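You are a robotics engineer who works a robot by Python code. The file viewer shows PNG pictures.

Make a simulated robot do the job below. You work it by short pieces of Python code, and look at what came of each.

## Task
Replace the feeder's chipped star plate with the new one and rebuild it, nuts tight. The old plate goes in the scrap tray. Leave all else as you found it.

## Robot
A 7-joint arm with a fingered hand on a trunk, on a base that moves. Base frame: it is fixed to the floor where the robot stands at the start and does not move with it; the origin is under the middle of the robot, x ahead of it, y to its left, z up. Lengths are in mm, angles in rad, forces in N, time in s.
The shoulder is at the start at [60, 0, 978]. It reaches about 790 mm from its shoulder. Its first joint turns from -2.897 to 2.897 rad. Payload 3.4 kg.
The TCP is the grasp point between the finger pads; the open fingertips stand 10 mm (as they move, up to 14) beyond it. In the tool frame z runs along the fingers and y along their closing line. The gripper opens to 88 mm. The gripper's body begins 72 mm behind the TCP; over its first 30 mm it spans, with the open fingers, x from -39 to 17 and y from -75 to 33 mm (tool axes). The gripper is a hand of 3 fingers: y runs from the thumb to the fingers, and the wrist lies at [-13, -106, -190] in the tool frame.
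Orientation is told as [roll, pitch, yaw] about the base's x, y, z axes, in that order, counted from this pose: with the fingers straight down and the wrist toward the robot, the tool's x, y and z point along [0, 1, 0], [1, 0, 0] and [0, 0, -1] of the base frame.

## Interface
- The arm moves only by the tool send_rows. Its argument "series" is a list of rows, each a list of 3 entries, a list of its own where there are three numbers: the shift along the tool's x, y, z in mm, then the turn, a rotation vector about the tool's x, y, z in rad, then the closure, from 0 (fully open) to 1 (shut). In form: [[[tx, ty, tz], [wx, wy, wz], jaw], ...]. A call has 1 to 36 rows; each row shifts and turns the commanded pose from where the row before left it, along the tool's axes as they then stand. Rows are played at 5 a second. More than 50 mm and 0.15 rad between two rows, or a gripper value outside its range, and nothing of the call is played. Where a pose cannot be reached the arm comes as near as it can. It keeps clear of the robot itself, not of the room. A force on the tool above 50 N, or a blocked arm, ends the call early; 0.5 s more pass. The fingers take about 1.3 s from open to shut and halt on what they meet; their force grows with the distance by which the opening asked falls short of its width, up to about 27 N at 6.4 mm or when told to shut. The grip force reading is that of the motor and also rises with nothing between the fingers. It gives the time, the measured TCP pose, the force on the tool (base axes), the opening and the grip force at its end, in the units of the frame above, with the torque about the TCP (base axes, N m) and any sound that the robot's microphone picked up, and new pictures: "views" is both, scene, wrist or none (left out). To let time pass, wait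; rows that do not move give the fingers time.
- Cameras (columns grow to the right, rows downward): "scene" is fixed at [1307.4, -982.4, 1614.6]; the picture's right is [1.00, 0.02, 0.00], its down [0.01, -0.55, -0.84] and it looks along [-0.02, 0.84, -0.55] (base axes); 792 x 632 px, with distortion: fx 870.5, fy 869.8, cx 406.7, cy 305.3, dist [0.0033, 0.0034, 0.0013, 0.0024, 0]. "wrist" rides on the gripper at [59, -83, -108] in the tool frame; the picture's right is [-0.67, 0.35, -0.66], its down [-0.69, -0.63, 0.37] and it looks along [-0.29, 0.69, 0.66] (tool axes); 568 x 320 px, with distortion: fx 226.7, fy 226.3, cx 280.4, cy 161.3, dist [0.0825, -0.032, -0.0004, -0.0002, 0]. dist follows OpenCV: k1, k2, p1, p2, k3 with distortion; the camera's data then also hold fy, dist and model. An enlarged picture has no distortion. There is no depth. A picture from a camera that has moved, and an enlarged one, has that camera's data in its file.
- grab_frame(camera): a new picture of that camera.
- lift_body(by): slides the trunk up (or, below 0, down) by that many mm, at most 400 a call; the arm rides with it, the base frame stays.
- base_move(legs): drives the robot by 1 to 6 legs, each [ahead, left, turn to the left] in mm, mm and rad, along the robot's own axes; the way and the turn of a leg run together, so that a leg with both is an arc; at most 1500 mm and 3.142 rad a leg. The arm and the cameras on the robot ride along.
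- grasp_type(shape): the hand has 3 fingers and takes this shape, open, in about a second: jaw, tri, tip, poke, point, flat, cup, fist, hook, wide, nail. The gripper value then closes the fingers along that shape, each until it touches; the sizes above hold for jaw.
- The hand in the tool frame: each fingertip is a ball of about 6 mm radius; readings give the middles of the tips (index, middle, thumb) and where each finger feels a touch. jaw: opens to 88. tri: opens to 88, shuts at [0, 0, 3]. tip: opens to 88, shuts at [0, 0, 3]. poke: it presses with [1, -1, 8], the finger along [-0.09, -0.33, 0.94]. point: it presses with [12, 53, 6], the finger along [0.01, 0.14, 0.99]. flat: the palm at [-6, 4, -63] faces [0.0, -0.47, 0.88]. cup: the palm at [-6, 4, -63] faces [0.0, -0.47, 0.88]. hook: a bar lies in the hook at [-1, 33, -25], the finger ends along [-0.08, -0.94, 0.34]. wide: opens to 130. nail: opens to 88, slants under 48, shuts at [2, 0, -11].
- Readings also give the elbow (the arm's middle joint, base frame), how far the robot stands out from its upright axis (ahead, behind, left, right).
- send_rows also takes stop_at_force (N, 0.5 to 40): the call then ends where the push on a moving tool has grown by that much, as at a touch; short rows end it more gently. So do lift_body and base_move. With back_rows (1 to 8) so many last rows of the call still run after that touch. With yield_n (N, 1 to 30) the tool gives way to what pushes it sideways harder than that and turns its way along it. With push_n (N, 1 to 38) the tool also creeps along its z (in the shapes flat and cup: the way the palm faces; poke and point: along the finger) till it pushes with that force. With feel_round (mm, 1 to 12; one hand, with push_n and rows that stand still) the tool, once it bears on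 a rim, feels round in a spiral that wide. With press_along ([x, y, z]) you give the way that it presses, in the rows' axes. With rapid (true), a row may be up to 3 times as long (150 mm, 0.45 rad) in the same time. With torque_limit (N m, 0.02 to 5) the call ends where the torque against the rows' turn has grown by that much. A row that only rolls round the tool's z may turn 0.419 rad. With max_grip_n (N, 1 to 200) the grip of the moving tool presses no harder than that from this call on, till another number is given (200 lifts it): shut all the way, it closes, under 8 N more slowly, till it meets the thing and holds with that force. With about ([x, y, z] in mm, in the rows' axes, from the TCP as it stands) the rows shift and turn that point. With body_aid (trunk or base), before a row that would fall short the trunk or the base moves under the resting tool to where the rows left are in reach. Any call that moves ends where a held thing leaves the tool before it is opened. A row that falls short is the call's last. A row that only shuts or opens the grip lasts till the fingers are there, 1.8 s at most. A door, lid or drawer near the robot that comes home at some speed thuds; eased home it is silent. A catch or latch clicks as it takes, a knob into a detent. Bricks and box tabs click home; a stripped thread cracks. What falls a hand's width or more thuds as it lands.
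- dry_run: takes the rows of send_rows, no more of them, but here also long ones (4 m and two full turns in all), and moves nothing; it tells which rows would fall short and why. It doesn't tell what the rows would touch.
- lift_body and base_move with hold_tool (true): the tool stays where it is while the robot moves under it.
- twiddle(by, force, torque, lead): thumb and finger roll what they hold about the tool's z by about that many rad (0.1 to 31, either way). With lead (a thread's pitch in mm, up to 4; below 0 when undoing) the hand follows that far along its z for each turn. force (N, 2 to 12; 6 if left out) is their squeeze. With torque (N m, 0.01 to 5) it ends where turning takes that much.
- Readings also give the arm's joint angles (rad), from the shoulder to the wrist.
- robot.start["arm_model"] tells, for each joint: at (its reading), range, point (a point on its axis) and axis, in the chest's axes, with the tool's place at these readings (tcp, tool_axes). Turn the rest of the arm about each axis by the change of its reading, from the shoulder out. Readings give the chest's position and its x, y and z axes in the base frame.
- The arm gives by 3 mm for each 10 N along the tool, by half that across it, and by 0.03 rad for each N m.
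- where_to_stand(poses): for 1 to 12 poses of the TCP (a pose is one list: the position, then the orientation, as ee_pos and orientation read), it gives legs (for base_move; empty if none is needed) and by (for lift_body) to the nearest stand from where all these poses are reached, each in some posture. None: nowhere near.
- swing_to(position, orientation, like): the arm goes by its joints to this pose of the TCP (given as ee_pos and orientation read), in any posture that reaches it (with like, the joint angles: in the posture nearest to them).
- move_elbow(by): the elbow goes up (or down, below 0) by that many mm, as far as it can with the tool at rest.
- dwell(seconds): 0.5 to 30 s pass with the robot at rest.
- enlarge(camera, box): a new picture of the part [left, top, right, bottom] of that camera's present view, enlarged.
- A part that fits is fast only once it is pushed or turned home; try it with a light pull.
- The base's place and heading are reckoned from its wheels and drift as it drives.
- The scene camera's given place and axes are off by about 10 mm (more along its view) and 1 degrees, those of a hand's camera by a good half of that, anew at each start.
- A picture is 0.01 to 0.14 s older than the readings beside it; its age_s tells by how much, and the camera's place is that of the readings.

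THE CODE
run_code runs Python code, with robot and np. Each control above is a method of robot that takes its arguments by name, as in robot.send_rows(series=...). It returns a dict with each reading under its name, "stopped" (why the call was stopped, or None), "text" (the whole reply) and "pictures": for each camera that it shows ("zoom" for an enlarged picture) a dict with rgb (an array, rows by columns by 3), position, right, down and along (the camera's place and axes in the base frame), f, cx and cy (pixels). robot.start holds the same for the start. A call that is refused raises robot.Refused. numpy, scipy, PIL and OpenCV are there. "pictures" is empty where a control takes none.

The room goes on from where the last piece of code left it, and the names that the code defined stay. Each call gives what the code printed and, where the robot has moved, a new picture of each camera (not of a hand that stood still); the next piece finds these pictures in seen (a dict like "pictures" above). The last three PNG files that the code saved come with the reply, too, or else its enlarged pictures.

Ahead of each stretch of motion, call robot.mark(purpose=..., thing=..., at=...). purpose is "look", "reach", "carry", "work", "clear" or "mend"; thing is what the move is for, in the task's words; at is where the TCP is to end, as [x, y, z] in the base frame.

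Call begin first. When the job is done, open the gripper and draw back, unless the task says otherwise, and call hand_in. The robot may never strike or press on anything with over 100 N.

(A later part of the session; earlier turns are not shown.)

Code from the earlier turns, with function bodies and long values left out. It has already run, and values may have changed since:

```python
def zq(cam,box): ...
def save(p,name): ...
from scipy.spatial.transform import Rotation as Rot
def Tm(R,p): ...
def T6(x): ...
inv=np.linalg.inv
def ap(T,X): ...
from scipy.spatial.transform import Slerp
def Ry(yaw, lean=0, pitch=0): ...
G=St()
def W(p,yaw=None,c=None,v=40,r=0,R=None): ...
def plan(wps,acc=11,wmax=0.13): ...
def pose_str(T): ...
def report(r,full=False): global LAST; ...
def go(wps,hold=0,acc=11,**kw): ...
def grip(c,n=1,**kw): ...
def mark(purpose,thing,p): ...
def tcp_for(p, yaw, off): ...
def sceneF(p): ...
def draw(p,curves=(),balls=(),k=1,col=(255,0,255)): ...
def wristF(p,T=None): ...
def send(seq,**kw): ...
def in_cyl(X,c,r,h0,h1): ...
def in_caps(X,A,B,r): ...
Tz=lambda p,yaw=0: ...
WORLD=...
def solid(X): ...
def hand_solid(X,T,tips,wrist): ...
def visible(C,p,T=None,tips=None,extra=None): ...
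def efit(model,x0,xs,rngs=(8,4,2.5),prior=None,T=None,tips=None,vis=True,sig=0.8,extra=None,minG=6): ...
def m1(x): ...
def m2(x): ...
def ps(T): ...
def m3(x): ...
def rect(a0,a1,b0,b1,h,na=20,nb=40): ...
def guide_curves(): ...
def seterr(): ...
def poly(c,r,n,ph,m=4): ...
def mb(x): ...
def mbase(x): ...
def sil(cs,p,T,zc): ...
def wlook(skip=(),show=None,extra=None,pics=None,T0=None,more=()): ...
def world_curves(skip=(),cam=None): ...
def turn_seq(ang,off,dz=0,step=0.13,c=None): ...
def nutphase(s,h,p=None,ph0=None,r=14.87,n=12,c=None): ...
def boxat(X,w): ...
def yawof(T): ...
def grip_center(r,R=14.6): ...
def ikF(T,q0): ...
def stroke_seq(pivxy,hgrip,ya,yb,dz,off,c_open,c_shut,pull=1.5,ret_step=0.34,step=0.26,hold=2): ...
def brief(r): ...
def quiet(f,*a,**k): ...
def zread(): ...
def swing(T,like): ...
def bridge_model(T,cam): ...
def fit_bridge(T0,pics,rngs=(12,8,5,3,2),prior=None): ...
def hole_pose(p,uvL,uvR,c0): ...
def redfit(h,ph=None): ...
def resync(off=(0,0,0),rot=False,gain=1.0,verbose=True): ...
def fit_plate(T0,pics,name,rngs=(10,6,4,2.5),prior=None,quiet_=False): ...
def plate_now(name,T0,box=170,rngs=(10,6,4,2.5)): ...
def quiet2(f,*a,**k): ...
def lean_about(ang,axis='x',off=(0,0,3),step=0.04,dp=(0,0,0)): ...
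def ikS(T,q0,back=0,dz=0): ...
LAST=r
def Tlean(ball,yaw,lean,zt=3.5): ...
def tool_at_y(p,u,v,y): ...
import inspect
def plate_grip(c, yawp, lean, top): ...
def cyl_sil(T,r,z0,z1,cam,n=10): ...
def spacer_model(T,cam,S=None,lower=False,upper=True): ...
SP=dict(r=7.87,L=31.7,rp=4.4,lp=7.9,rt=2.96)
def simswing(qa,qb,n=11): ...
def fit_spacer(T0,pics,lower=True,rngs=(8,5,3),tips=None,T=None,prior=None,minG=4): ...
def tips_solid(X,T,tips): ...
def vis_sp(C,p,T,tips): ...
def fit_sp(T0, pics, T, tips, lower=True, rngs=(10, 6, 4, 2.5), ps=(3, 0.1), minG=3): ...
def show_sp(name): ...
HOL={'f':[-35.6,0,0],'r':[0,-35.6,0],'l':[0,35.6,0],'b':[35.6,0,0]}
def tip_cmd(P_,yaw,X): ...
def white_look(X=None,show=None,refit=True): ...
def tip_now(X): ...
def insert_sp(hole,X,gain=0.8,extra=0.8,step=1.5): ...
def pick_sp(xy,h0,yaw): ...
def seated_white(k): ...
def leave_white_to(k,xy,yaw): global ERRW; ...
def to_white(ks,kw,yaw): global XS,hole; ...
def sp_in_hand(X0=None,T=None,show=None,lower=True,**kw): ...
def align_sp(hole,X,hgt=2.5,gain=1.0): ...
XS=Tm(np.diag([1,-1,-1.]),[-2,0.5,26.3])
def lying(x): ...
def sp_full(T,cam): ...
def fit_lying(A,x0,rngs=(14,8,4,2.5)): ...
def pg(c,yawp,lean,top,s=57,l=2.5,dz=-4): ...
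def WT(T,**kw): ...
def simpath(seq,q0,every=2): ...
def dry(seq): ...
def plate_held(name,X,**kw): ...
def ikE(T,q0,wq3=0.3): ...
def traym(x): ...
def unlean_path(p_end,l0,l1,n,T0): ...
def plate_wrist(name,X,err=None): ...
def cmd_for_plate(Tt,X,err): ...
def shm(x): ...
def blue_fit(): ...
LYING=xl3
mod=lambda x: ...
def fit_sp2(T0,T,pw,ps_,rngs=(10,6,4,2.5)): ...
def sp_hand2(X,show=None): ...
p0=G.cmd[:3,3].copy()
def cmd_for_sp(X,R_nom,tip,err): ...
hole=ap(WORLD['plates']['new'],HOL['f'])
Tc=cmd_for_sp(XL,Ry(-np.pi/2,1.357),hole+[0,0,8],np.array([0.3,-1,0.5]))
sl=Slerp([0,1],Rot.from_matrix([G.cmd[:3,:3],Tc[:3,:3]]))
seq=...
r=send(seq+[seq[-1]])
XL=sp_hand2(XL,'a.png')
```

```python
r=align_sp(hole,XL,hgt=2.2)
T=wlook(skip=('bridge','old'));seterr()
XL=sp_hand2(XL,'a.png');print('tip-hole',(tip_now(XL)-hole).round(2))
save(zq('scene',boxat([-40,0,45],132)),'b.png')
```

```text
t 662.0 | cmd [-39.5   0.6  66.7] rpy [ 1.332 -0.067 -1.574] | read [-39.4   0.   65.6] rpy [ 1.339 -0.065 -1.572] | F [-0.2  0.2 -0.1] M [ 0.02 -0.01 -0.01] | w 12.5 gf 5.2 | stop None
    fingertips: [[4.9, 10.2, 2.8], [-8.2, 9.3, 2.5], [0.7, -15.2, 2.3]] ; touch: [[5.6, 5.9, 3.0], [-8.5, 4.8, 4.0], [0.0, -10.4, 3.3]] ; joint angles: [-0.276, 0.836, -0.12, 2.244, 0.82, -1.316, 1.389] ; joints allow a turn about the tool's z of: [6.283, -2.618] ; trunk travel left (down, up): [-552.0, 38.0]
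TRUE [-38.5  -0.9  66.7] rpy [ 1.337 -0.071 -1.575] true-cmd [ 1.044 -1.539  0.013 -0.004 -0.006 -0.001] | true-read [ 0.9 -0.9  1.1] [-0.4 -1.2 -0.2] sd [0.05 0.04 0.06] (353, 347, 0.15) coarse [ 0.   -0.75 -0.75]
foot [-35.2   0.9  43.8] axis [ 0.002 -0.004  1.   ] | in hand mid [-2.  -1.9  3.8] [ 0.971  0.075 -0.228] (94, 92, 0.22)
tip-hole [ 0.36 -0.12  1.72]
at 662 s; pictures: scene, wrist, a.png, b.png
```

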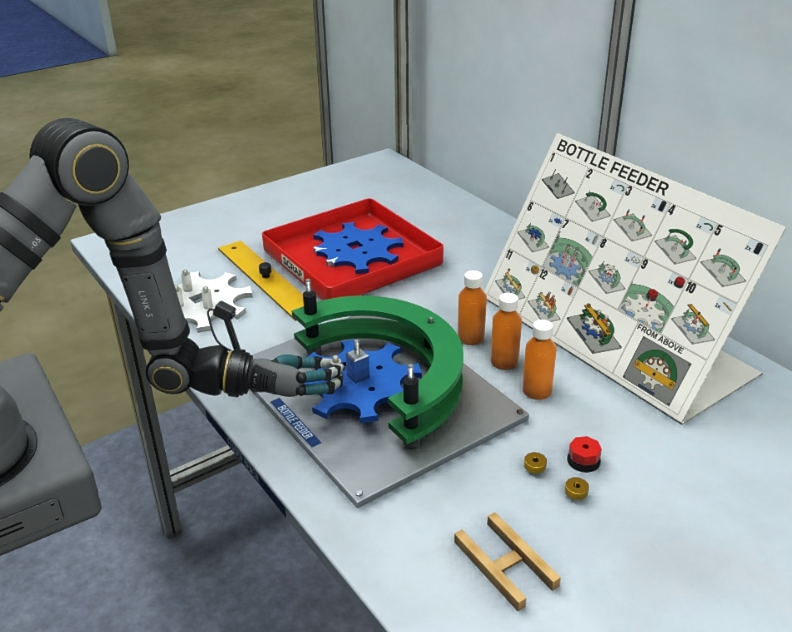

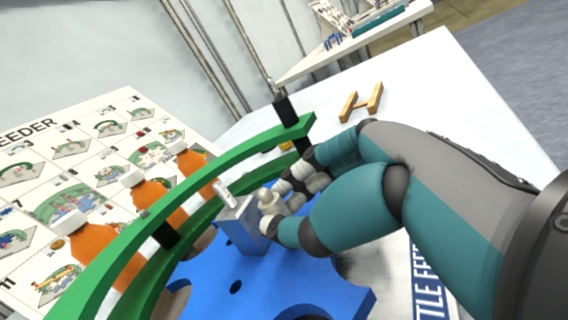

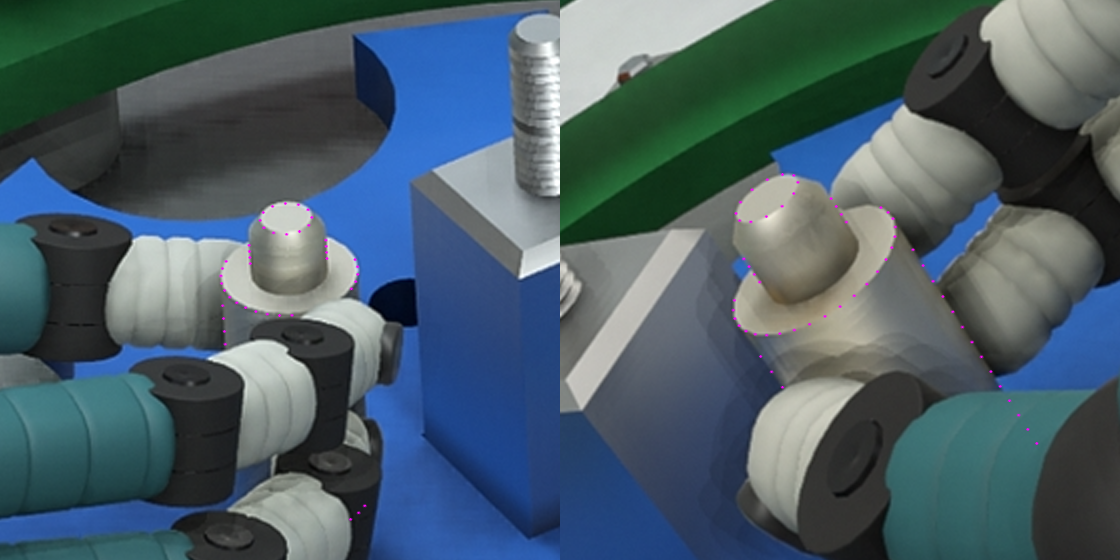

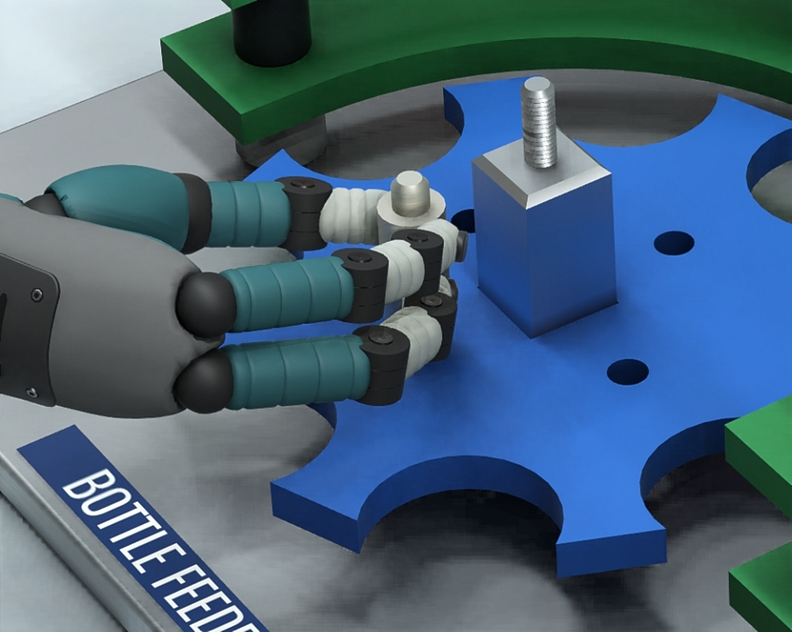

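```python
r=insert_sp(hole,XL,gain=0.9,extra=0.3,step=1.2)
T=wlook(skip=('bridge','old'));seterr()
XL2=sp_hand2(XL,'a.png');print('foot-hole',((G.true@XL2)[:3,3]-hole).round(2))
```

```text
t 664.6 | cmd [-39.8   0.7  56.8] rpy [ 1.332 -0.067 -1.574] | read [-40.4   1.3  55.6] rpy [ 1.339 -0.063 -1.572] | F [-0.2 -0.4 -0.3] M [-0.01 -0.   -0.02] | w 12.5 gf 5.0 | stop None
    fingertips: [[4.9, 10.2, 2.8], [-8.2, 9.3, 2.5], [0.7, -15.2, 2.3]] ; touch: [[5.9, 5.7, 3.7], [-8.0, 4.8, 4.2], [-0.1, -9.6, 2.9]] ; joint angles: [-0.274, 0.876, -0.115, 2.225, 0.822, -1.33, 1.405] ; joints allow a turn about the tool's z of: [6.283, -2.618] ; trunk travel left (down, up): [-552.0, 38.0]
TRUE [-39.2  -0.4  56.9] rpy [ 1.337 -0.068 -1.574] true-cmd [ 0.64  -1.16   0.154 -0.001 -0.005 -0.   ] | true-read [ 1.2 -1.7  1.3] [ 0.2 -0.3  0.9] sd [0.04 0.04 0.07] (354, 351, 0.16) coarse [0. 0. 0.]
foot [-35.7   1.2  34. ] axis [-0.002  0.     1.   ] | in hand mid [-1.9 -1.8  4. ] [ 0.97   0.068 -0.233] (94, 94, 0.21)
foot-hole [-0.1   0.13 -0.15]
at 665 s; pictures: scene, wrist, a.png
```

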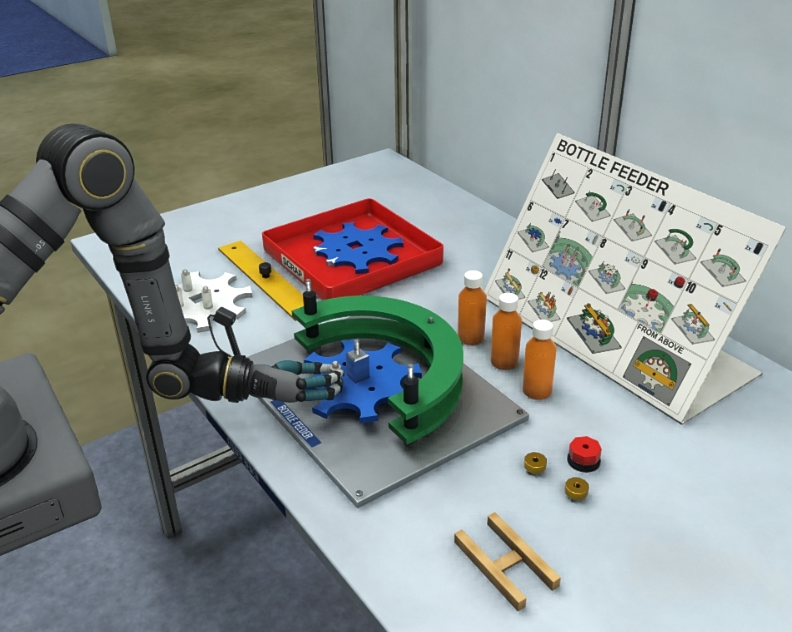

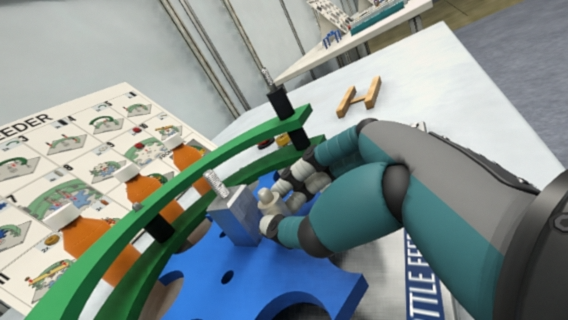

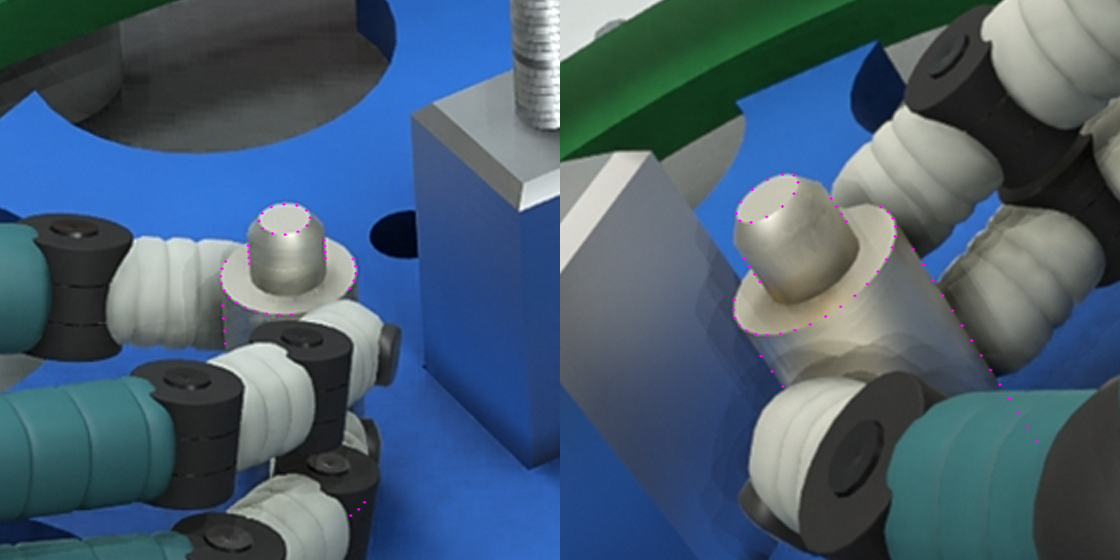

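```python
WORLD['spacers']['f']=hole.copy()
mark('clear','spacer',[-75,0,165])
r=grip(0.6)
p0=G.cmd[:3,3].copy()
r=go([W(p0+[-24,0,8],R=G.cmd[:3,:3],v=12,r=10),W([-75,20,165],R=Ry(-np.pi/2,1.15),v=32)],acc=8)
OFFS=np.array([-2.0,-0.8,3.])
Tw=WORLD['plates']['white']
A=zq('scene',boxat([Tw[0,3],Tw[1,3],18],132));pz=sceneF(A)
ks='flr'
def mod(x): return [(pz,sum([spacer_model(Tz([x[2*i],x[2*i+1],0.0]),pz['position']) for i in range(3)],[]))]
x,sd,q=efit(mod,np.ravel([ap(Tw,HOL[k])[:2] for k in ks]),[1]*6,rngs=(6,4,2.5),vis=False,minG=3);print(x.round(1),q,[ap(Tw,HOL[k])[:2].round(1) for k in ks])
SPW={k:x[2*i:2*i+2] for i,k in enumerate(ks)}
save(draw(pz,mod(x)[0][1]),'a.png')
Tb=Tm(Ry(0),tcp_for([*SPW['r'],153],0,OFFS)-[1.3,-4,0])
qb,e,_,_=ikS(Tb,[-0.5,0.4,0.3,1.8,-0.9,0.6,1.3]);print(qb.round(2),e)
simswing(np.array(LAST['joint angles']),qb)
```

```text
t 666.0 | cmd [-39.8   0.7  56.8] rpy [ 1.332 -0.067 -1.574] | read [-40.3   1.5  55.6] rpy [ 1.339 -0.063 -1.572] | F [-0.4  0.2  0.6] M [-0.01 -0.03  0.03] | w 34.1 gf 0.1 | stop None
    mean force: [0.02, -0.18, 0.27] ; fingertips: [[4.7, 24.0, 2.9], [-9.5, 24.0, 2.6], [-0.6, -24.0, 3.0]] ; joint angles: [-0.274, 0.876, -0.115, 2.225, 0.822, -1.33, 1.405] ; joints allow a turn about the tool's z of: [6.283, -2.618] ; trunk travel left (down, up): [-552.0, 38.0]
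t 668.3 | cmd [-75.  20. 165.] rpy [ 1.15   0.    -1.571] | read [-76.   19.5 162. ] rpy [ 1.155 -0.    -1.567] | F [0.7 0.3 0.4] M [-0.03 -0.01  0.02] | w 34.1 gf 0.0 | stop None
    fingertips: [[4.7, 24.0, 2.9], [-9.5, 24.0, 2.6], [-0.6, -24.0, 3.0]] ; joint angles: [-0.312, 0.199, -0.089, 2.515, 1.042, -0.976, 0.932] ; joints allow a turn about the tool's z of: [1.222, -0.349] ; trunk travel left (down, up): [-552.0, 38.0]
[-115.4  378.7  -83.4  414.9  -77.4  347.2] (77, 61, 0.46) [array([-115.2,  378.6]), array([-82.6, 416.9]), array([-76.9, 346. ])]
[-0.48  0.36  0.3   1.76 -0.86  0.68  1.29] 2.5659526168410145e-06
0.0 [-76.  20. 160.] z [ 0.91  0.   -0.41] cam [-151.  103.  258.] wr [-255.  125.  225.] el [-413.  101.  494.]
0.1 [-41.  94. 157.] z [ 0.86  0.27 -0.43] cam [-131.  148.  262.] wr [-238.  143.  233.] el [-409.  105.  492.]
0.2 [-25. 168. 154.] z [ 0.74  0.49 -0.46] cam [-120.  195.  265.] wr [-224.  163.  243.] el [-406.  109.  491.]
0.3 [-27. 235. 150.] z [ 0.56  0.65 -0.52] cam [-117.  240.  268.] wr [-212.  184.  253.] el [-403.  113.  489.]
0.4 [-40. 290. 144.] z [ 0.36  0.72 -0.59] cam [-121.  282.  268.] wr [-202.  206.  263.] el [-401.  117.  488.]
0.5 [-59. 331. 137.] z [ 0.18  0.72 -0.67] cam [-130.  319.  267.] wr [-193.  228.  275.] el [-398.  122.  486.]
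0.6 [-78. 355. 131.] z [ 0.02  0.64 -0.76] cam [-141.  350.  265.] wr [-187.  251.  288.] el [-396.  126.  484.]
0.7 [-92. 367. 127.] z [-0.07  0.51 -0.85] cam [-152.  373.  262.] wr [-184.  274.  301.] el [-393.  130.  482.]
0.8 [-96. 367. 128.] z [-0.11  0.35 -0.93] cam [-159.  391.  260.] wr [-182.  297.  315.] el [-392.  135.  481.]
0.9 [-91. 362. 137.] z [-0.08  0.17 -0.98] cam [-163.  403.  260.] wr [-182.  319.  330.] el [-390.  139.  479.]
1.0 [-78. 353. 156.] z [ 0. -0. -1.] cam [-161.  412.  264.] wr [-184.  341.  346.] el [-388.  144.  477.]
at 668 s; pictures: scene, wrist, a.png
```

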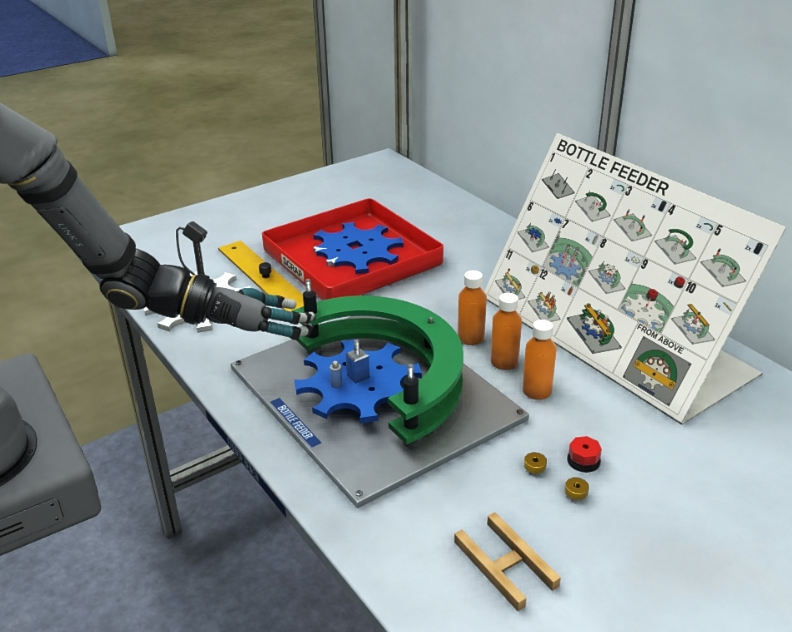

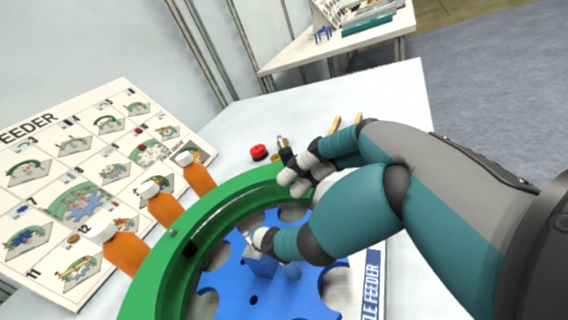

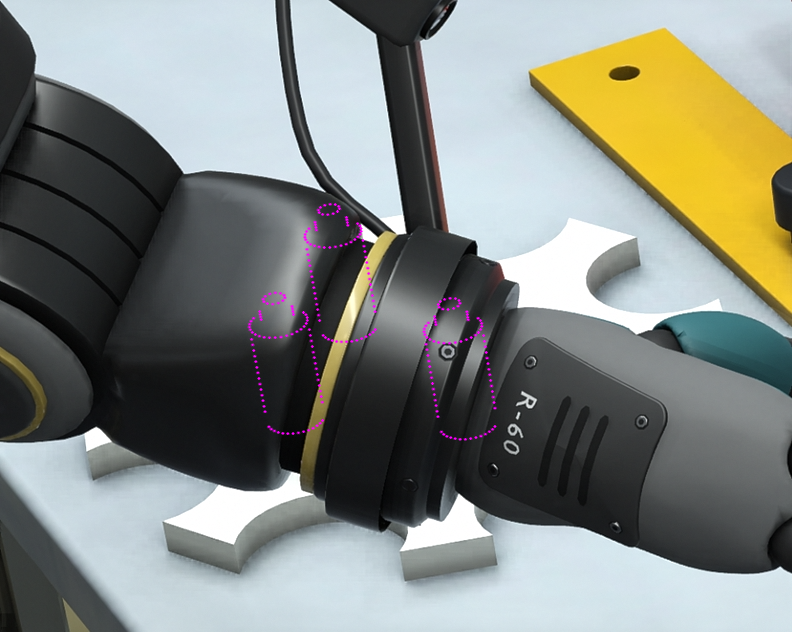

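```python
SPW={k:ap(Tw,HOL[k])[:2] for k in ks}
Tb=Tm(Ry(0),tcp_for([*SPW['r'],153],0,OFFS)-[1.3,-4,0])
Ta=Tm(Ry(-1.3,0.7),[-95,215,170])
qa,e,_,_=ikS(Ta,LAST['joint angles']);print(qa.round(2),e)
qb,e,_,_=ikS(Tb,[-0.5,0.4,0.3,1.8,-0.9,0.6,1.3])
simswing(qa,qb)
mark('reach','spacer',[*SPW['r'],22])
r=go([WT(Ta,v=36)],acc=9)
print(np.round(np.array(r['joint angles'])-qa,2))
r=swing(Tb,qb)
Tch=Tm(np.array(r['chest axes']).T,r['chest position'])
A=zq('scene',boxat([Tw[0,3],Tw[1,3],18],132));pz=sceneF(A)
x,sd,q=efit(mod,np.ravel([ap(Tw,HOL[k])[:2] for k in ks]),[1]*6,rngs=(6,4,2.5),vis=False,minG=3);print(x.round(1),q,[ap(Tw,HOL[k])[:2].round(1) for k in ks])
save(draw(pz,mod(x)[0][1]),'a.png')
```

```text
[-0.5   0.14  0.24  2.2   1.9  -0.97 -0.06] 4.321185718051113e-05
0.0 [-95. 215. 170.] z [ 0.62  0.17 -0.76] cam [-141.  288.  291.] wr [-251.  282.  307.] el [-437.  120.  498.]
0.1 [-59. 271. 196.] z [ 0.66  0.38 -0.65] cam [-137.  321.  312.] wr [-243.  288.  311.] el [-432.  122.  497.]
0.2 [-45. 330. 217.] z [ 0.6   0.57 -0.56] cam [-142.  351.  328.] wr [-236.  295.  315.] el [-427.  125.  495.]
0.3 [-50. 384. 228.] z [ 0.46  0.71 -0.53] cam [-151.  378.  336.] wr [-230.  301.  319.] el [-422.  127.  493.]
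0.4 [-67. 426. 228.] z [ 0.28  0.79 -0.55] cam [-164.  400.  338.] wr [-223.  307.  323.] el [-417.  130.  491.]
0.5 [-90. 452. 217.] z [ 0.11  0.78 -0.61] cam [-176.  416.  332.] wr [-216.  313.  327.] el [-412.  132.  489.]
0.6 [-110.  460.  198.] z [-0.04  0.71 -0.71] cam [-185.  427.  321.] wr [-209.  319.  331.] el [-407.  134.  487.]
0.7 [-121.  450.  176.] z [-0.13  0.57 -0.81] cam [-190.  431.  307.] wr [-203.  324.  334.] el [-402.  137.  485.]
0.8 [-120.  425.  158.] z [-0.15  0.39 -0.91] cam [-188.  429.  290.] wr [-196.  329.  338.] el [-398.  139.  482.]
0.9 [-105.  390.  150.] z [-0.1   0.2  -0.97] cam [-178.  422.  275.] wr [-190.  334.  342.] el [-393.  141.  480.]
1.0 [-77. 352. 156.] z [ 0. -0. -1.] cam [-160.  411.  264.] wr [-183.  339.  346.] el [-388.  143.  477.]
t 670.8 | cmd [-95. 215. 170.] rpy [ 0.7  0.  -1.3] | read [-96.2 214.3 169.3] rpy [ 0.704 -0.004 -1.296] | F [-0.8  0.1 -0.4] M [-0.01 -0.   -0.02] | w 34.3 gf 0.0 | stop None
    fingertips: [[4.7, 24.0, 2.9], [-9.5, 24.0, 2.6], [-0.6, -24.0, 3.0]] ; joint angles: [-0.548, 0.147, 0.188, 2.21, 1.887, -0.956, -0.042] ; joints allow a turn about the tool's z of: [1.222, -1.047] ; trunk travel left (down, up): [-552.0, 38.0]
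[-0.05  0.01 -0.05  0.01 -0.01  0.01  0.01]
t 674.1 | cmd [-77.4 352.  156. ] rpy [0. 0. 0.] | read [-77.  351.8 156.1] rpy [-0.002  0.    -0.001] | F [0.7 0.4 0. ] M [-0.   -0.02  0.01] | w 34.3 gf 0.1 | stop None
    fingertips: [[4.7, 24.0, 2.9], [-9.5, 24.0, 2.6], [-0.6, -24.0, 3.0]] ; joint angles: [-0.492, 0.37, 0.283, 1.763, -0.859, 0.675, 1.285] ; trunk travel left (down, up): [-552.0, 38.0]
[-115.3  379.   -82.4  417.4  -77.3  346.1] (247, 244, 0.11) [array([-115.2,  378.6]), array([-82.6, 416.9]), array([-76.9, 346. ])]
at 674 s; pictures: scene, wrist, a.png
```

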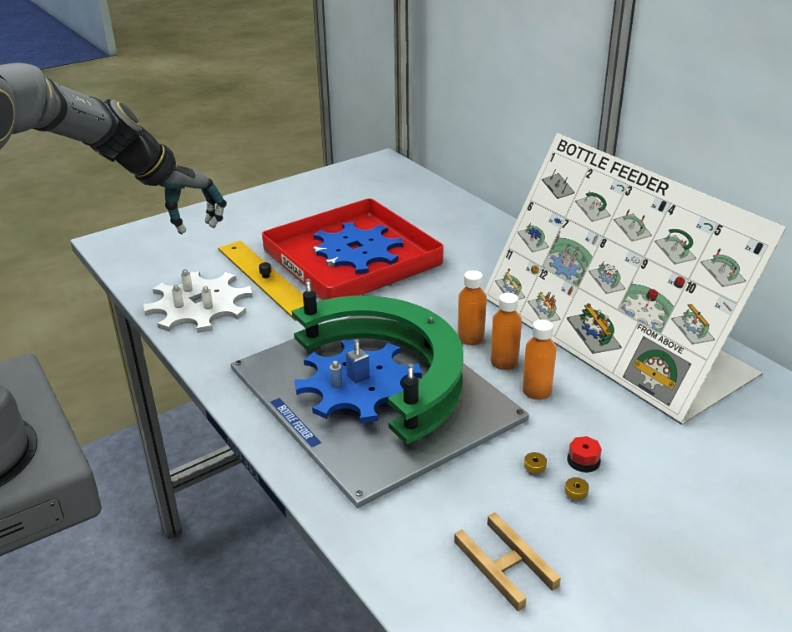

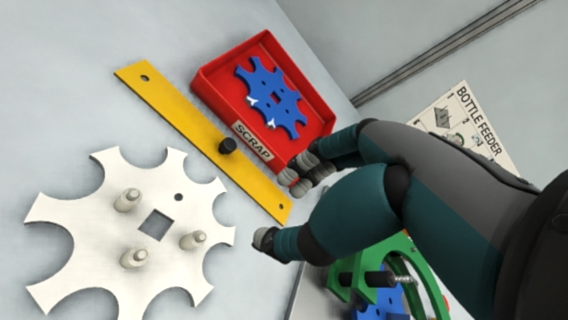

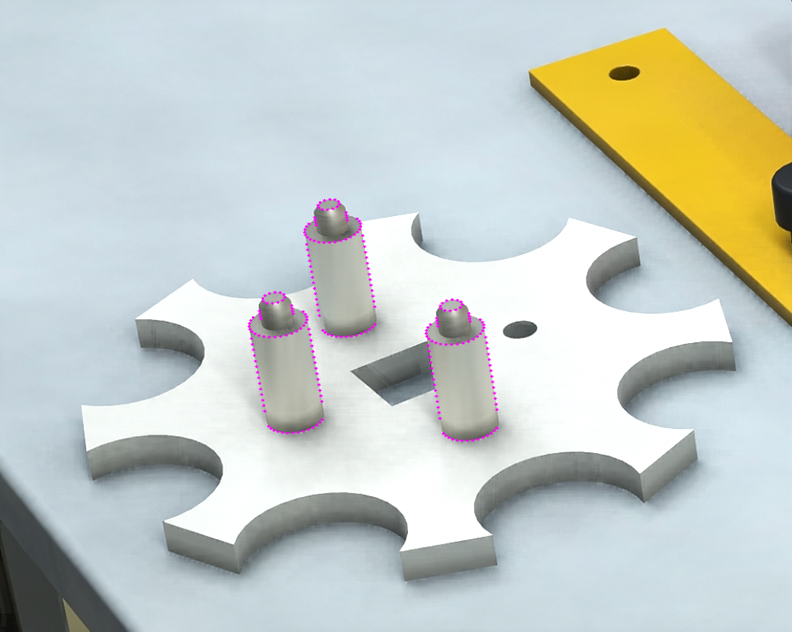

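```python
SPW={k:x[2*i:2*i+2].copy() for i,k in enumerate(ks)}
r=robot.lift_body(by=-100);G.cmd[2,3]-=100;report(r)
Tch=Tm(np.array(r['chest axes']).T,r['chest position'])
G.err=np.array([1.3,-4,-0.5]);white_look(None,refit=False);seterr()
```

```text
t 676.0 | cmd [-77.4 352.   56. ] rpy [0. 0. 0.] | read [-78.2 353.8  55.9] rpy [-0.002  0.001 -0.   ] | F [-0.5  0.1  0.8] M [ 0.   -0.03  0.01] | w 34.3 gf 0.0 | stop None
    fingertips: [[4.7, 24.0, 2.9], [-9.5, 24.0, 2.6], [-0.6, -24.0, 3.0]] ; joint angles: [-0.506, 0.368, 0.269, 1.765, -0.853, 0.672, 1.283] ; trunk travel left (down, up): [-452.0, 138.0]
TRUE [-76.4 348.1  56.3] rpy [-0.003  0.    -0.   ] true-cmd [ 1.013 -3.851  0.31  -0.003  0.    -0.   ] | true-read [ 1.8 -5.7  0.4] [ 0.2 -3.3 -0.8] sd [0.04 0.02 0.04] (299, 285, 0.2) coarse [ 0.   -0.75  0.  ]
at 676 s; pictures: scene, wrist, 895_zoom.png, 896_zoom.png, 897_zoom.png
```

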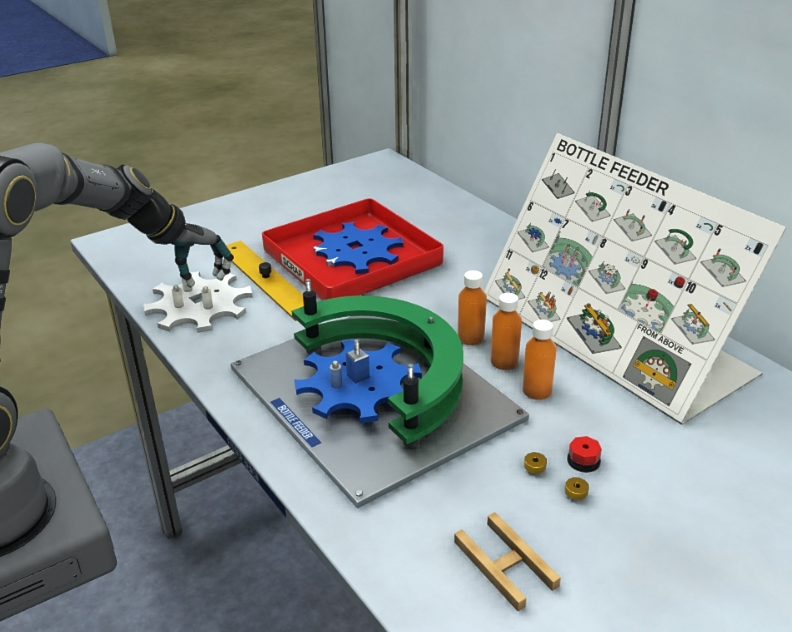

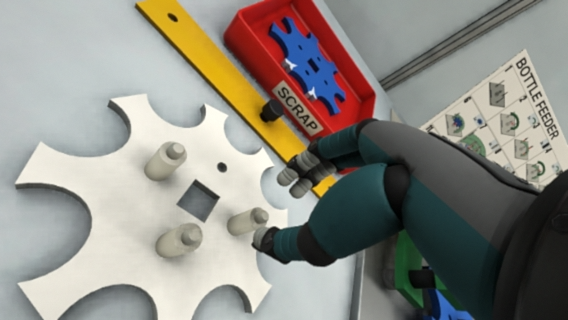

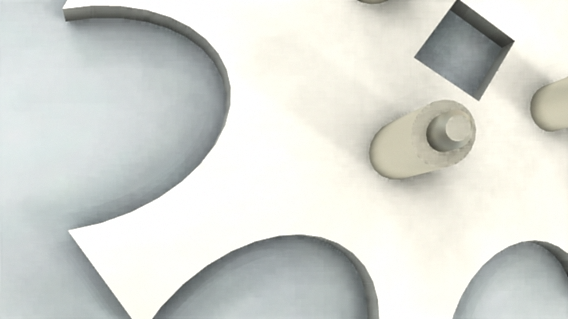

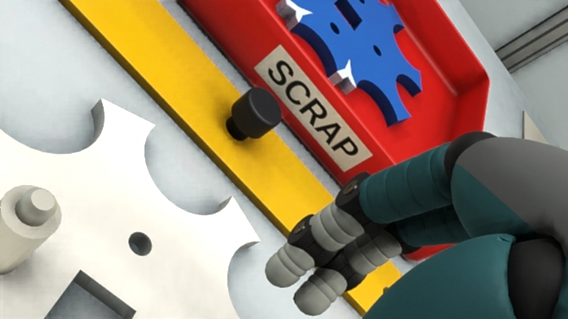

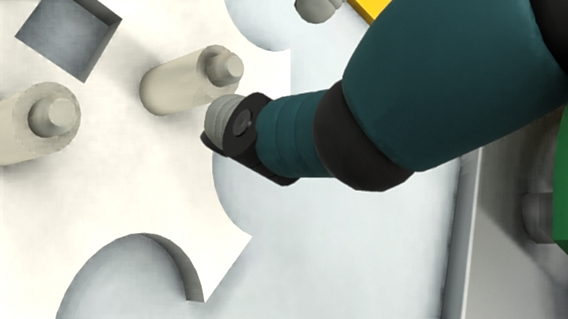

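```python
OFFS=np.array([-1.1,-0.5,3.]);HG=20.0
def pick_white(k):
    global XS
    tgt=tcp_for([*SPW[k],HG],0,OFFS)
    go([W(tgt-G.err,yaw=0,v=14,c=0.64)],hold=1)
    quiet2(white_look,None,refit=False);seterr();d=tgt-G.true[:3,3];print('miss',d.round(1))
    T=G.cmd.copy()
    if np.hypot(d[0],d[1])>0.9: T[:2,3]+=0.7*d[:2]
    r=send([(T,1.0)],max_grip_n=5)
    if len([t for t in r.get('touch',[]) if t is not None])<3: print('touches',r.get('touch'));return False
    WORLD['spacers'].pop('w'+k,None)
    mark('carry','spacer',[*ap(WORLD['plates']['new'],HOL[DEST[k]])[:2],57])
    p0=G.cmd[:3,3].copy();r=go([W(p0+[0,0,13],yaw=0,v=4)],acc=3,hold=3)
    XS=Tm(np.diag([1,-1,-1.]),[-2,-0.5,HG+3])
    quiet2(white_look,XS,refit=False);seterr()
    XS=sp_in_hand(XS,show='a.png');return True
DEST={'r':'b','l':'l','f':'r'}
print(pick_white('r'))
```

```text
t 677.3 | cmd [-77.8 351.1  22.7] rpy [0. 0. 0.] | read [-78.4 349.5  22.4] rpy [-0.002  0.003 -0.   ] | F [ 0.3  0.1 -0.4] M [0.01 0.02 0.01] | w 31.6 gf 0.1 | stop None
    fingertips: [[4.7, 22.7, 2.5], [-8.8, 21.6, 2.9], [0.6, -23.5, 3.0]] ; joint angles: [-0.541, 0.421, 0.223, 1.806, -0.944, 0.602, 1.395] ; joints allow a turn about the tool's z of: [1.745, -2.618] ; trunk travel left (down, up): [-452.0, 138.0]
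miss [ 0.3  1.2 -0.1]
t 678.9 | cmd [-77.6 352.   22.7] rpy [0. 0. 0.] | read [-78.4 351.8  21.2] rpy [-0.002  0.003 -0.   ] | F [0.2 0.1 1.1] M [-0.02 -0.02 -0.03] | w 10.3 gf 5.1 | stop None
    fingertips: [[4.5, 11.2, 3.1], [-9.1, 10.2, 2.2], [0.9, -11.7, 2.1]] ; touch: [[2.2, 6.9, 3.1], [-5.9, 7.3, 3.3], [0.1, -7.0, 2.6]] ; joint angles: [-0.543, 0.424, 0.225, 1.799, -0.942, 0.606, 1.393] ; joints allow a turn about the tool's z of: [1.745, -2.618] ; trunk travel left (down, up): [-452.0, 138.0]
t 680.6 | cmd [-77.6 352.   35.7] rpy [0. 0. 0.] | read [-78.6 351.7  37. ] rpy [-0.002  0.003 -0.   ] | F [-0.4  0.6 -0.1] M [-0.04  0.01  0.04] | w 10.4 gf 5.3 | stop None
    mean force: [-0.3, 0.17, 0.28] ; fingertips: [[4.5, 11.2, 3.1], [-9.1, 10.2, 2.2], [0.9, -11.7, 2.1]] ; touch: [[2.7, 6.7, 3.3], [-6.7, 6.9, 3.4], [-1.0, -6.4, 3.0]] ; joint angles: [-0.531, 0.401, 0.241, 1.785, -0.906, 0.632, 1.347] ; joints allow a turn about the tool's z of: [1.745, -2.618] ; trunk travel left (down, up): [-452.0, 138.0]
spacer foot [-76.7 345.7  11. ] axis [0.07  0.022 0.997] | in hand [-2.3  0.  25.2] [ 0.018  0.069 -0.997] tip [-2.4 -0.5 33.1] (82, 68, 0.38)
True
at 681 s; pictures: scene, wrist, a.png
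```

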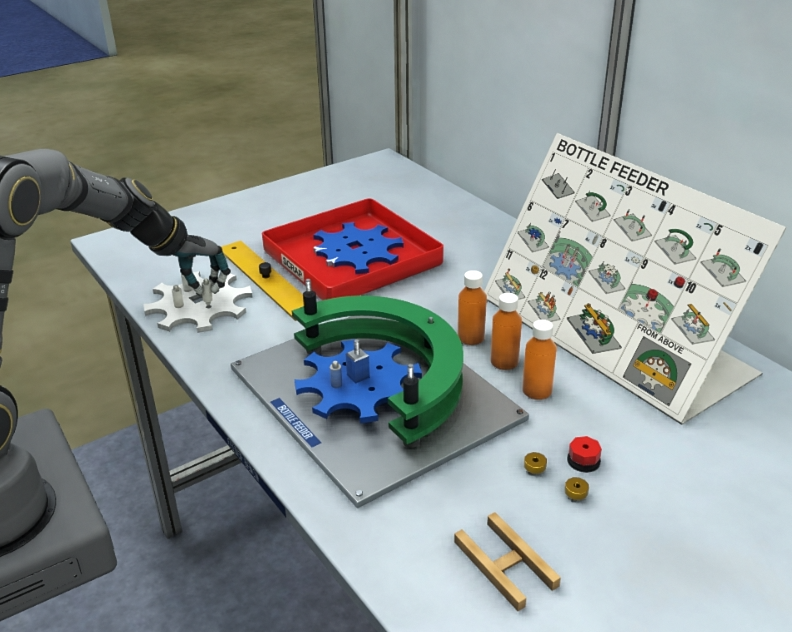

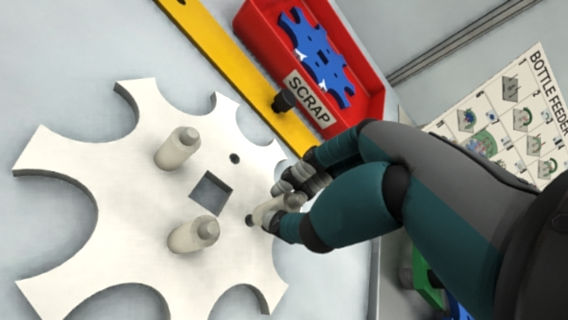

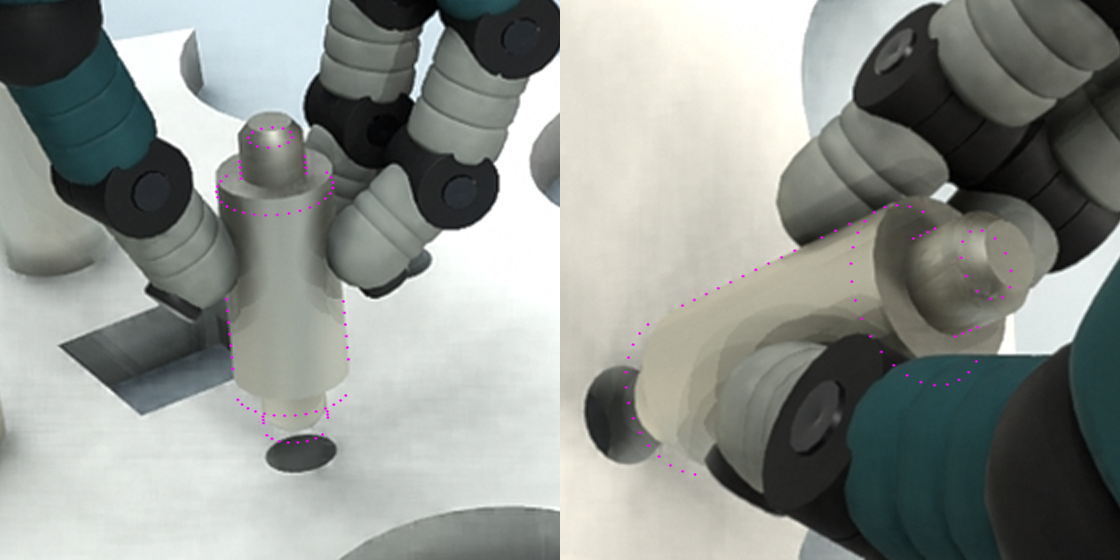

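```python
exec(inspect.getsource(sp_in_hand).replace('[0,0,23.5]','[0,0,HG]'))
XS=sp_in_hand(None,show='a.png')
def to_feeder(kd,yaw,err):
    global XS,hole
    hole=ap(WORLD['plates']['new'],HOL[kd])
    Tc=cmd_for_sp(XS,Ry(yaw),hole+[0,0,6],np.array(err));Ru=Tc[:3,:3]
    sl=Slerp([0,1],Rot.from_matrix([G.cmd[:3,:3],Ru]));p0=G.cmd[:3,3].copy();pa=Tc[:3,3]
    wps=[W([p0[0],p0[1],88],R=G.cmd[:3,:3],v=20,r=20),W([-72,135,100],R=sl(.55).as_matrix(),v=28,r=50)]
    if kd=='b': wps+=[W([-8,48,122],R=sl(.9).as_matrix(),v=22,r=25),W([pa[0],pa[1]+4,120],R=Ru,v=16,r=12)]
    elif kd=='l': wps+=[W([pa[0],pa[1]+6,112],R=Ru,v=22,r=20)]
    else: wps+=[W([-48,0,124],R=sl(.9).as_matrix(),v=22,r=30),W([pa[0],pa[1]-2,122],R=Ru,v=16,r=12)]
    wps+=[WT(Tc,v=14)]
    seq=plan(wps,acc=6);print(len(seq),'rows');r=send(seq)
    if r['stopped']: return False
    G.err=np.array(err,float);wlook(skip=('bridge','old'));seterr()
    XS=sp_in_hand(XS,show='b.png');print('tip-hole',(tip_now(XS)-hole).round(2));return True
if G.spq[1]>85: to_feeder('b',-1.4,[0.8,-0.6,0.5])
```

```text
spacer foot [-76.5 345.8  13.6] axis [0.07  0.017 0.997] | in hand [-2.2  0.2 22.7] [ 0.013  0.069 -0.998] tip [-2.3 -0.3 30.5] (128, 121, 0.18)
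26 rows
t 686.3 | cmd [36.3  2.  70.2] rpy [ 0.015 -0.066 -1.4  ] | read [37.4  0.7 70.6] rpy [ 0.012 -0.067 -1.401] | F [-0.4  0.3  0.7] M [-0.01 -0.01 -0.03] | w 7.6 gf 4.4 | stop None
    fingertips: [[5.7, 10.7, 3.0], [-9.6, 10.6, 3.5], [-0.1, -11.8, 2.9]] ; touch: [[2.9, 7.6, 3.7], [-7.6, 6.7, 3.1], [-1.4, -8.6, 3.0]] ; joint angles: [-0.178, 0.707, -0.105, 1.21, -0.686, 1.215, 1.707] ; joints allow a turn about the tool's z of: [0.524, -2.793] ; trunk travel left (down, up): [-452.0, 138.0]
TRUE [36.   0.7 69.7] rpy [ 0.01  -0.069 -1.402] true-cmd [-0.368 -1.313 -0.491 -0.003  0.004 -0.002] | true-read [-1.4 -0.  -1. ] [-2.3 -0.6  0.8] sd [0.01 0.03 0.03] (274, 267, 0.21) coarse [-2.25  0.   -0.75]
spacer foot [33.9 -2.2 46.6] axis [0.009 0.045 0.999] | in hand [-2.7  0.9 23.2] [ 0.027  0.026 -0.999] tip [-3.   0.7 31.1] (113, 107, 0.29)
tip-hole [-1.74 -1.86  4.55]
at 686 s; pictures: scene, wrist, a.png, b.png
```

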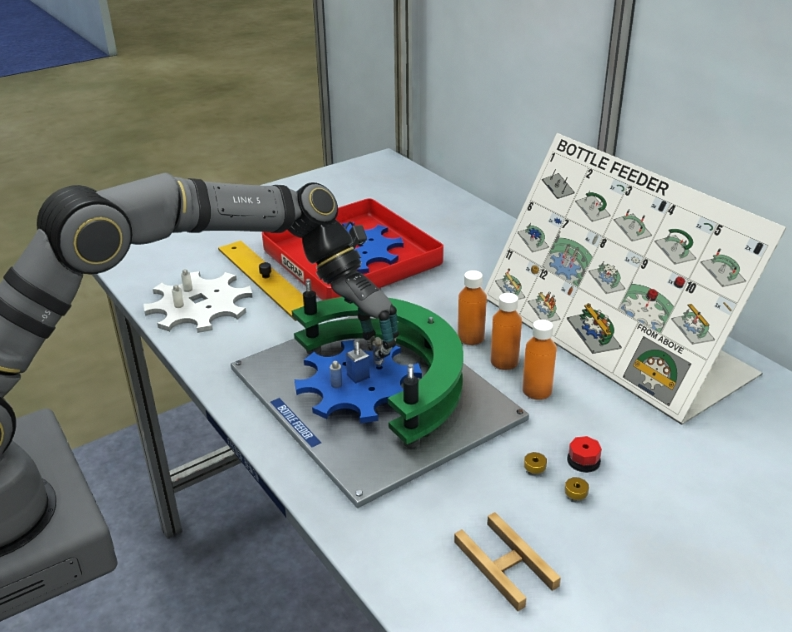

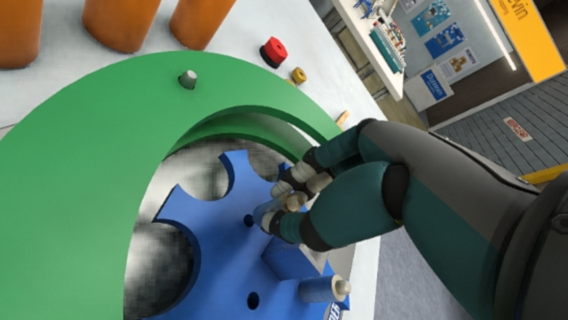

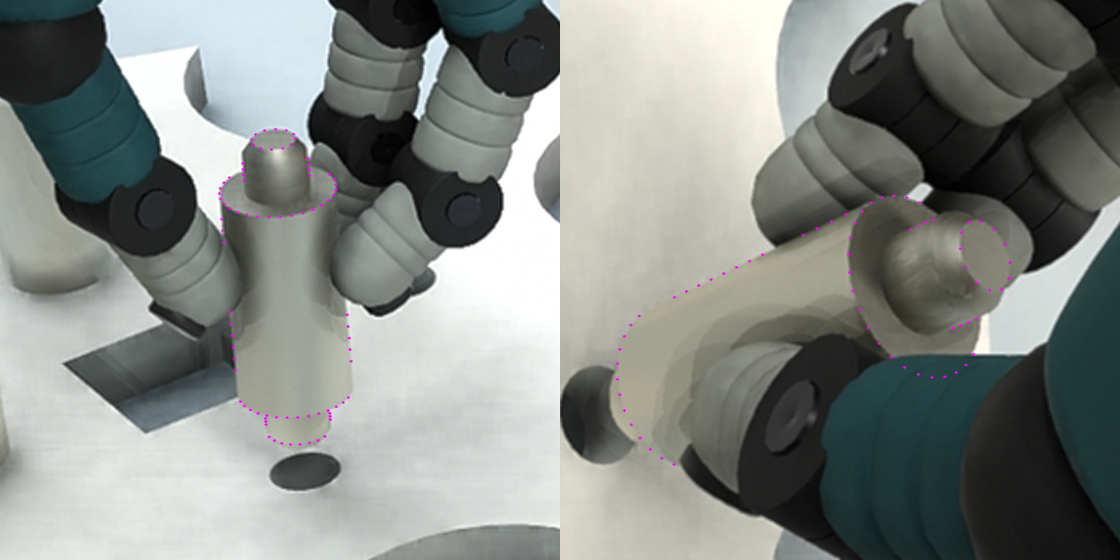

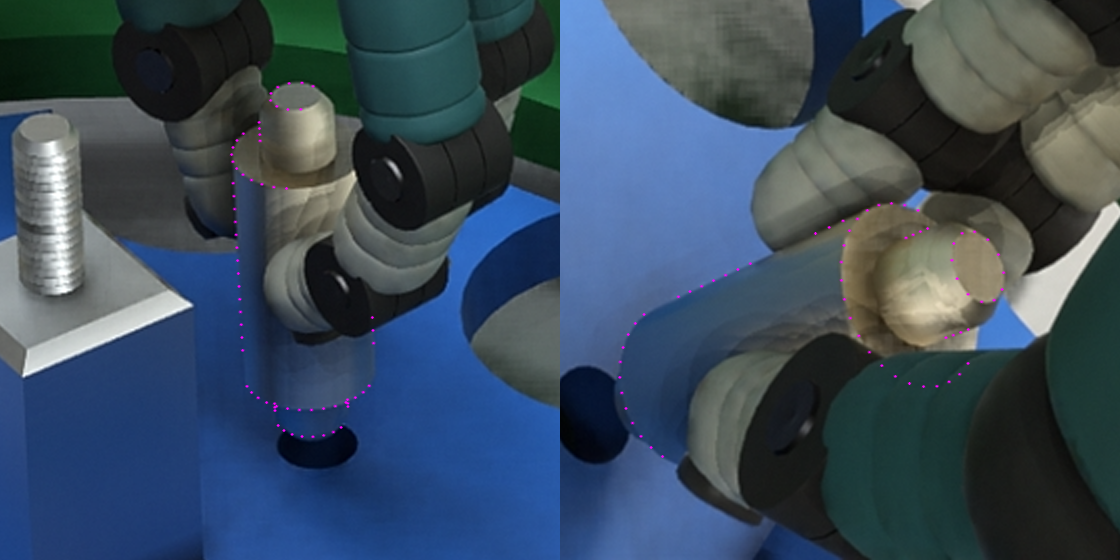

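```python
def seat_feeder(kd):
    global XS
    hole=ap(WORLD['plates']['new'],HOL[kd])
    d=tip_now(XS)-hole;tilt=np.hypot(*(G.true@XS)[:2,2])
    if np.hypot(d[0],d[1])>1.3 or tilt>0.04:
        align_sp(hole,XS,hgt=2.2);quiet2(wlook,skip=('bridge','old'));seterr()
        XS=sp_in_hand(XS,show='a.png');d=tip_now(XS)-hole;print('tip-hole',d.round(2))
        if np.hypot(d[0],d[1])>1.8 or G.spq[1]<70: return False
    insert_sp(hole,XS,gain=0.9,extra=0.4,step=1.5)
    quiet2(wlook,skip=('bridge','old'));seterr()
    X2=sp_in_hand(XS,show='b.png',lower=False);d=(G.true@X2)[:3,3]-hole;print('foot-hole',d.round(2))
    return np.hypot(d[0],d[1])<1.3 and d[2]<1.2
def to_white_pick(kd,k):
    WORLD['spacers'][kd]=ap(WORLD['plates']['new'],HOL[kd])
    mark('clear','spacer',G.cmd[:3,3]+[0,0,55]);grip(0.62);p0=G.cmd[:3,3].copy();Rc=G.cmd[:3,:3].copy()
    mark('reach','spacer',[*SPW[k],23])
    e=np.array([1.2,-4.6,0]);pa=tcp_for([*SPW[k],50],0,OFFS)-e;sl=Slerp([0,1],Rot.from_matrix([Rc,Ry(0)]))
    go([W([p0[0],p0[1],122],R=Rc,v=26,r=14),W([-75,95,124],R=sl(.35).as_matrix(),r=50),W([pa[0],pa[1],95],yaw=0,r=35),W(pa,yaw=0,v=25)],acc=9)
    G.err=e;white_look(None,refit=False);seterr()
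ok=seat_feeder('b');print(ok)
if ok: to_white_pick('b','l')
```

```text
t 687.4 | cmd [37.8  2.5 67.9] rpy [ 0.032 -0.024 -1.401] | read [36.8  2.9 68.4] rpy [ 0.03  -0.023 -1.403] | F [ 0.7 -0.5 -0.6] M [ 0.01  0.   -0.01] | w 7.6 gf 4.6 | stop None
    fingertips: [[5.7, 10.7, 3.0], [-9.6, 10.6, 3.5], [-0.1, -11.8, 2.9]] ; touch: [[2.4, 7.4, 2.7], [-6.7, 7.0, 3.0], [-1.3, -8.1, 3.7]] ; joint angles: [-0.154, 0.696, -0.091, 1.215, -0.651, 1.194, 1.691] ; joints allow a turn about the tool's z of: [0.524, -2.793] ; trunk travel left (down, up): [-452.0, 138.0]
spacer foot [35.  -0.2 45. ] axis [-0.001 -0.003  1.   ] | in hand [-2.8  0.9 23.2] [ 0.027  0.028 -0.999] tip [-3.   0.7 31.1] (115, 109, 0.22)
tip-hole [-0.53  0.44  2.95]
t 689.4 | cmd [38.3  2.1 56.7] rpy [ 0.032 -0.024 -1.401] | read [38.9  3.2 55.9] rpy [ 0.03  -0.023 -1.403] | F [-0.4  0.2 -0.4] M [-0.06  0.01  0.  ] | w 7.5 gf 5.0 | stop None
    fingertips: [[5.7, 10.7, 3.0], [-9.4, 9.8, 4.1], [-1.1, -11.3, 2.9]] ; touch: [[2.6, 7.4, 2.9], [-7.3, 6.9, 3.6], [-1.5, -7.2, 2.9]] ; joint angles: [-0.157, 0.716, -0.094, 1.222, -0.654, 1.175, 1.709] ; joints allow a turn about the tool's z of: [0.524, -2.793] ; trunk travel left (down, up): [-452.0, 138.0]
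spacer foot [36.3  0.2 34. ] axis [-0.007  0.003  1.   ] | in hand [-2.9  1.1 23. ] [ 0.022  0.021 -1.   ] tip [-3.1  0.9 30.9] (105, 101, 0.16)
foot-hole [ 0.74  0.9  -0.11]
True
t 690.9 | cmd [38.3  2.1 56.7] rpy [ 0.032 -0.024 -1.401] | read [39.   3.3 55.8] rpy [ 0.031 -0.02  -1.403] | F [-0.3 -0.9 -0.1] M [0.03 0.02 0.02] | w 31.6 gf 0.0 | stop None
    mean force: [0.03, 0.04, 0.0] ; fingertips: [[5.3, 21.5, 3.2], [-9.2, 23.5, 3.3], [0.4, -22.9, 2.7]] ; joint angles: [-0.157, 0.716, -0.094, 1.222, -0.654, 1.175, 1.709] ; joints allow a turn about the tool's z of: [0.524, -2.793] ; trunk travel left (down, up): [-452.0, 138.0]
t 695.4 | cmd [-83.1 423.1  53. ] rpy [0. 0. 0.] | read [-82.6 423.3  53.1] rpy [ 0.    -0.005 -0.004] | F [-0.8  0.2 -0.3] M [-0.03 -0.01  0.03] | w 31.7 gf 0.1 | stop None
    fingertips: [[5.3, 21.5, 3.2], [-9.2, 23.5, 3.3], [0.4, -22.9, 2.7]] ; joint angles: [-0.62, 0.539, 0.323, 1.532, -0.911, 0.826, 1.375] ; joints allow a turn about the tool's z of: [1.047, -2.269] ; trunk travel left (down, up): [-452.0, 138.0]
TRUE [-81.4 418.3  52.7] rpy [-0.003 -0.002 -0.004] true-cmd [ 1.743 -4.841 -0.251 -0.003 -0.002 -0.004] | true-read [ 1.2 -5.  -0.4] [ 0.6 -3.2 -0.8] sd [0.05 0.05 0.11] (212, 184, 0.32) coarse [ 0.75 -0.75 -2.25]
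at 695 s; pictures: scene, wrist, a.png, b.png
```

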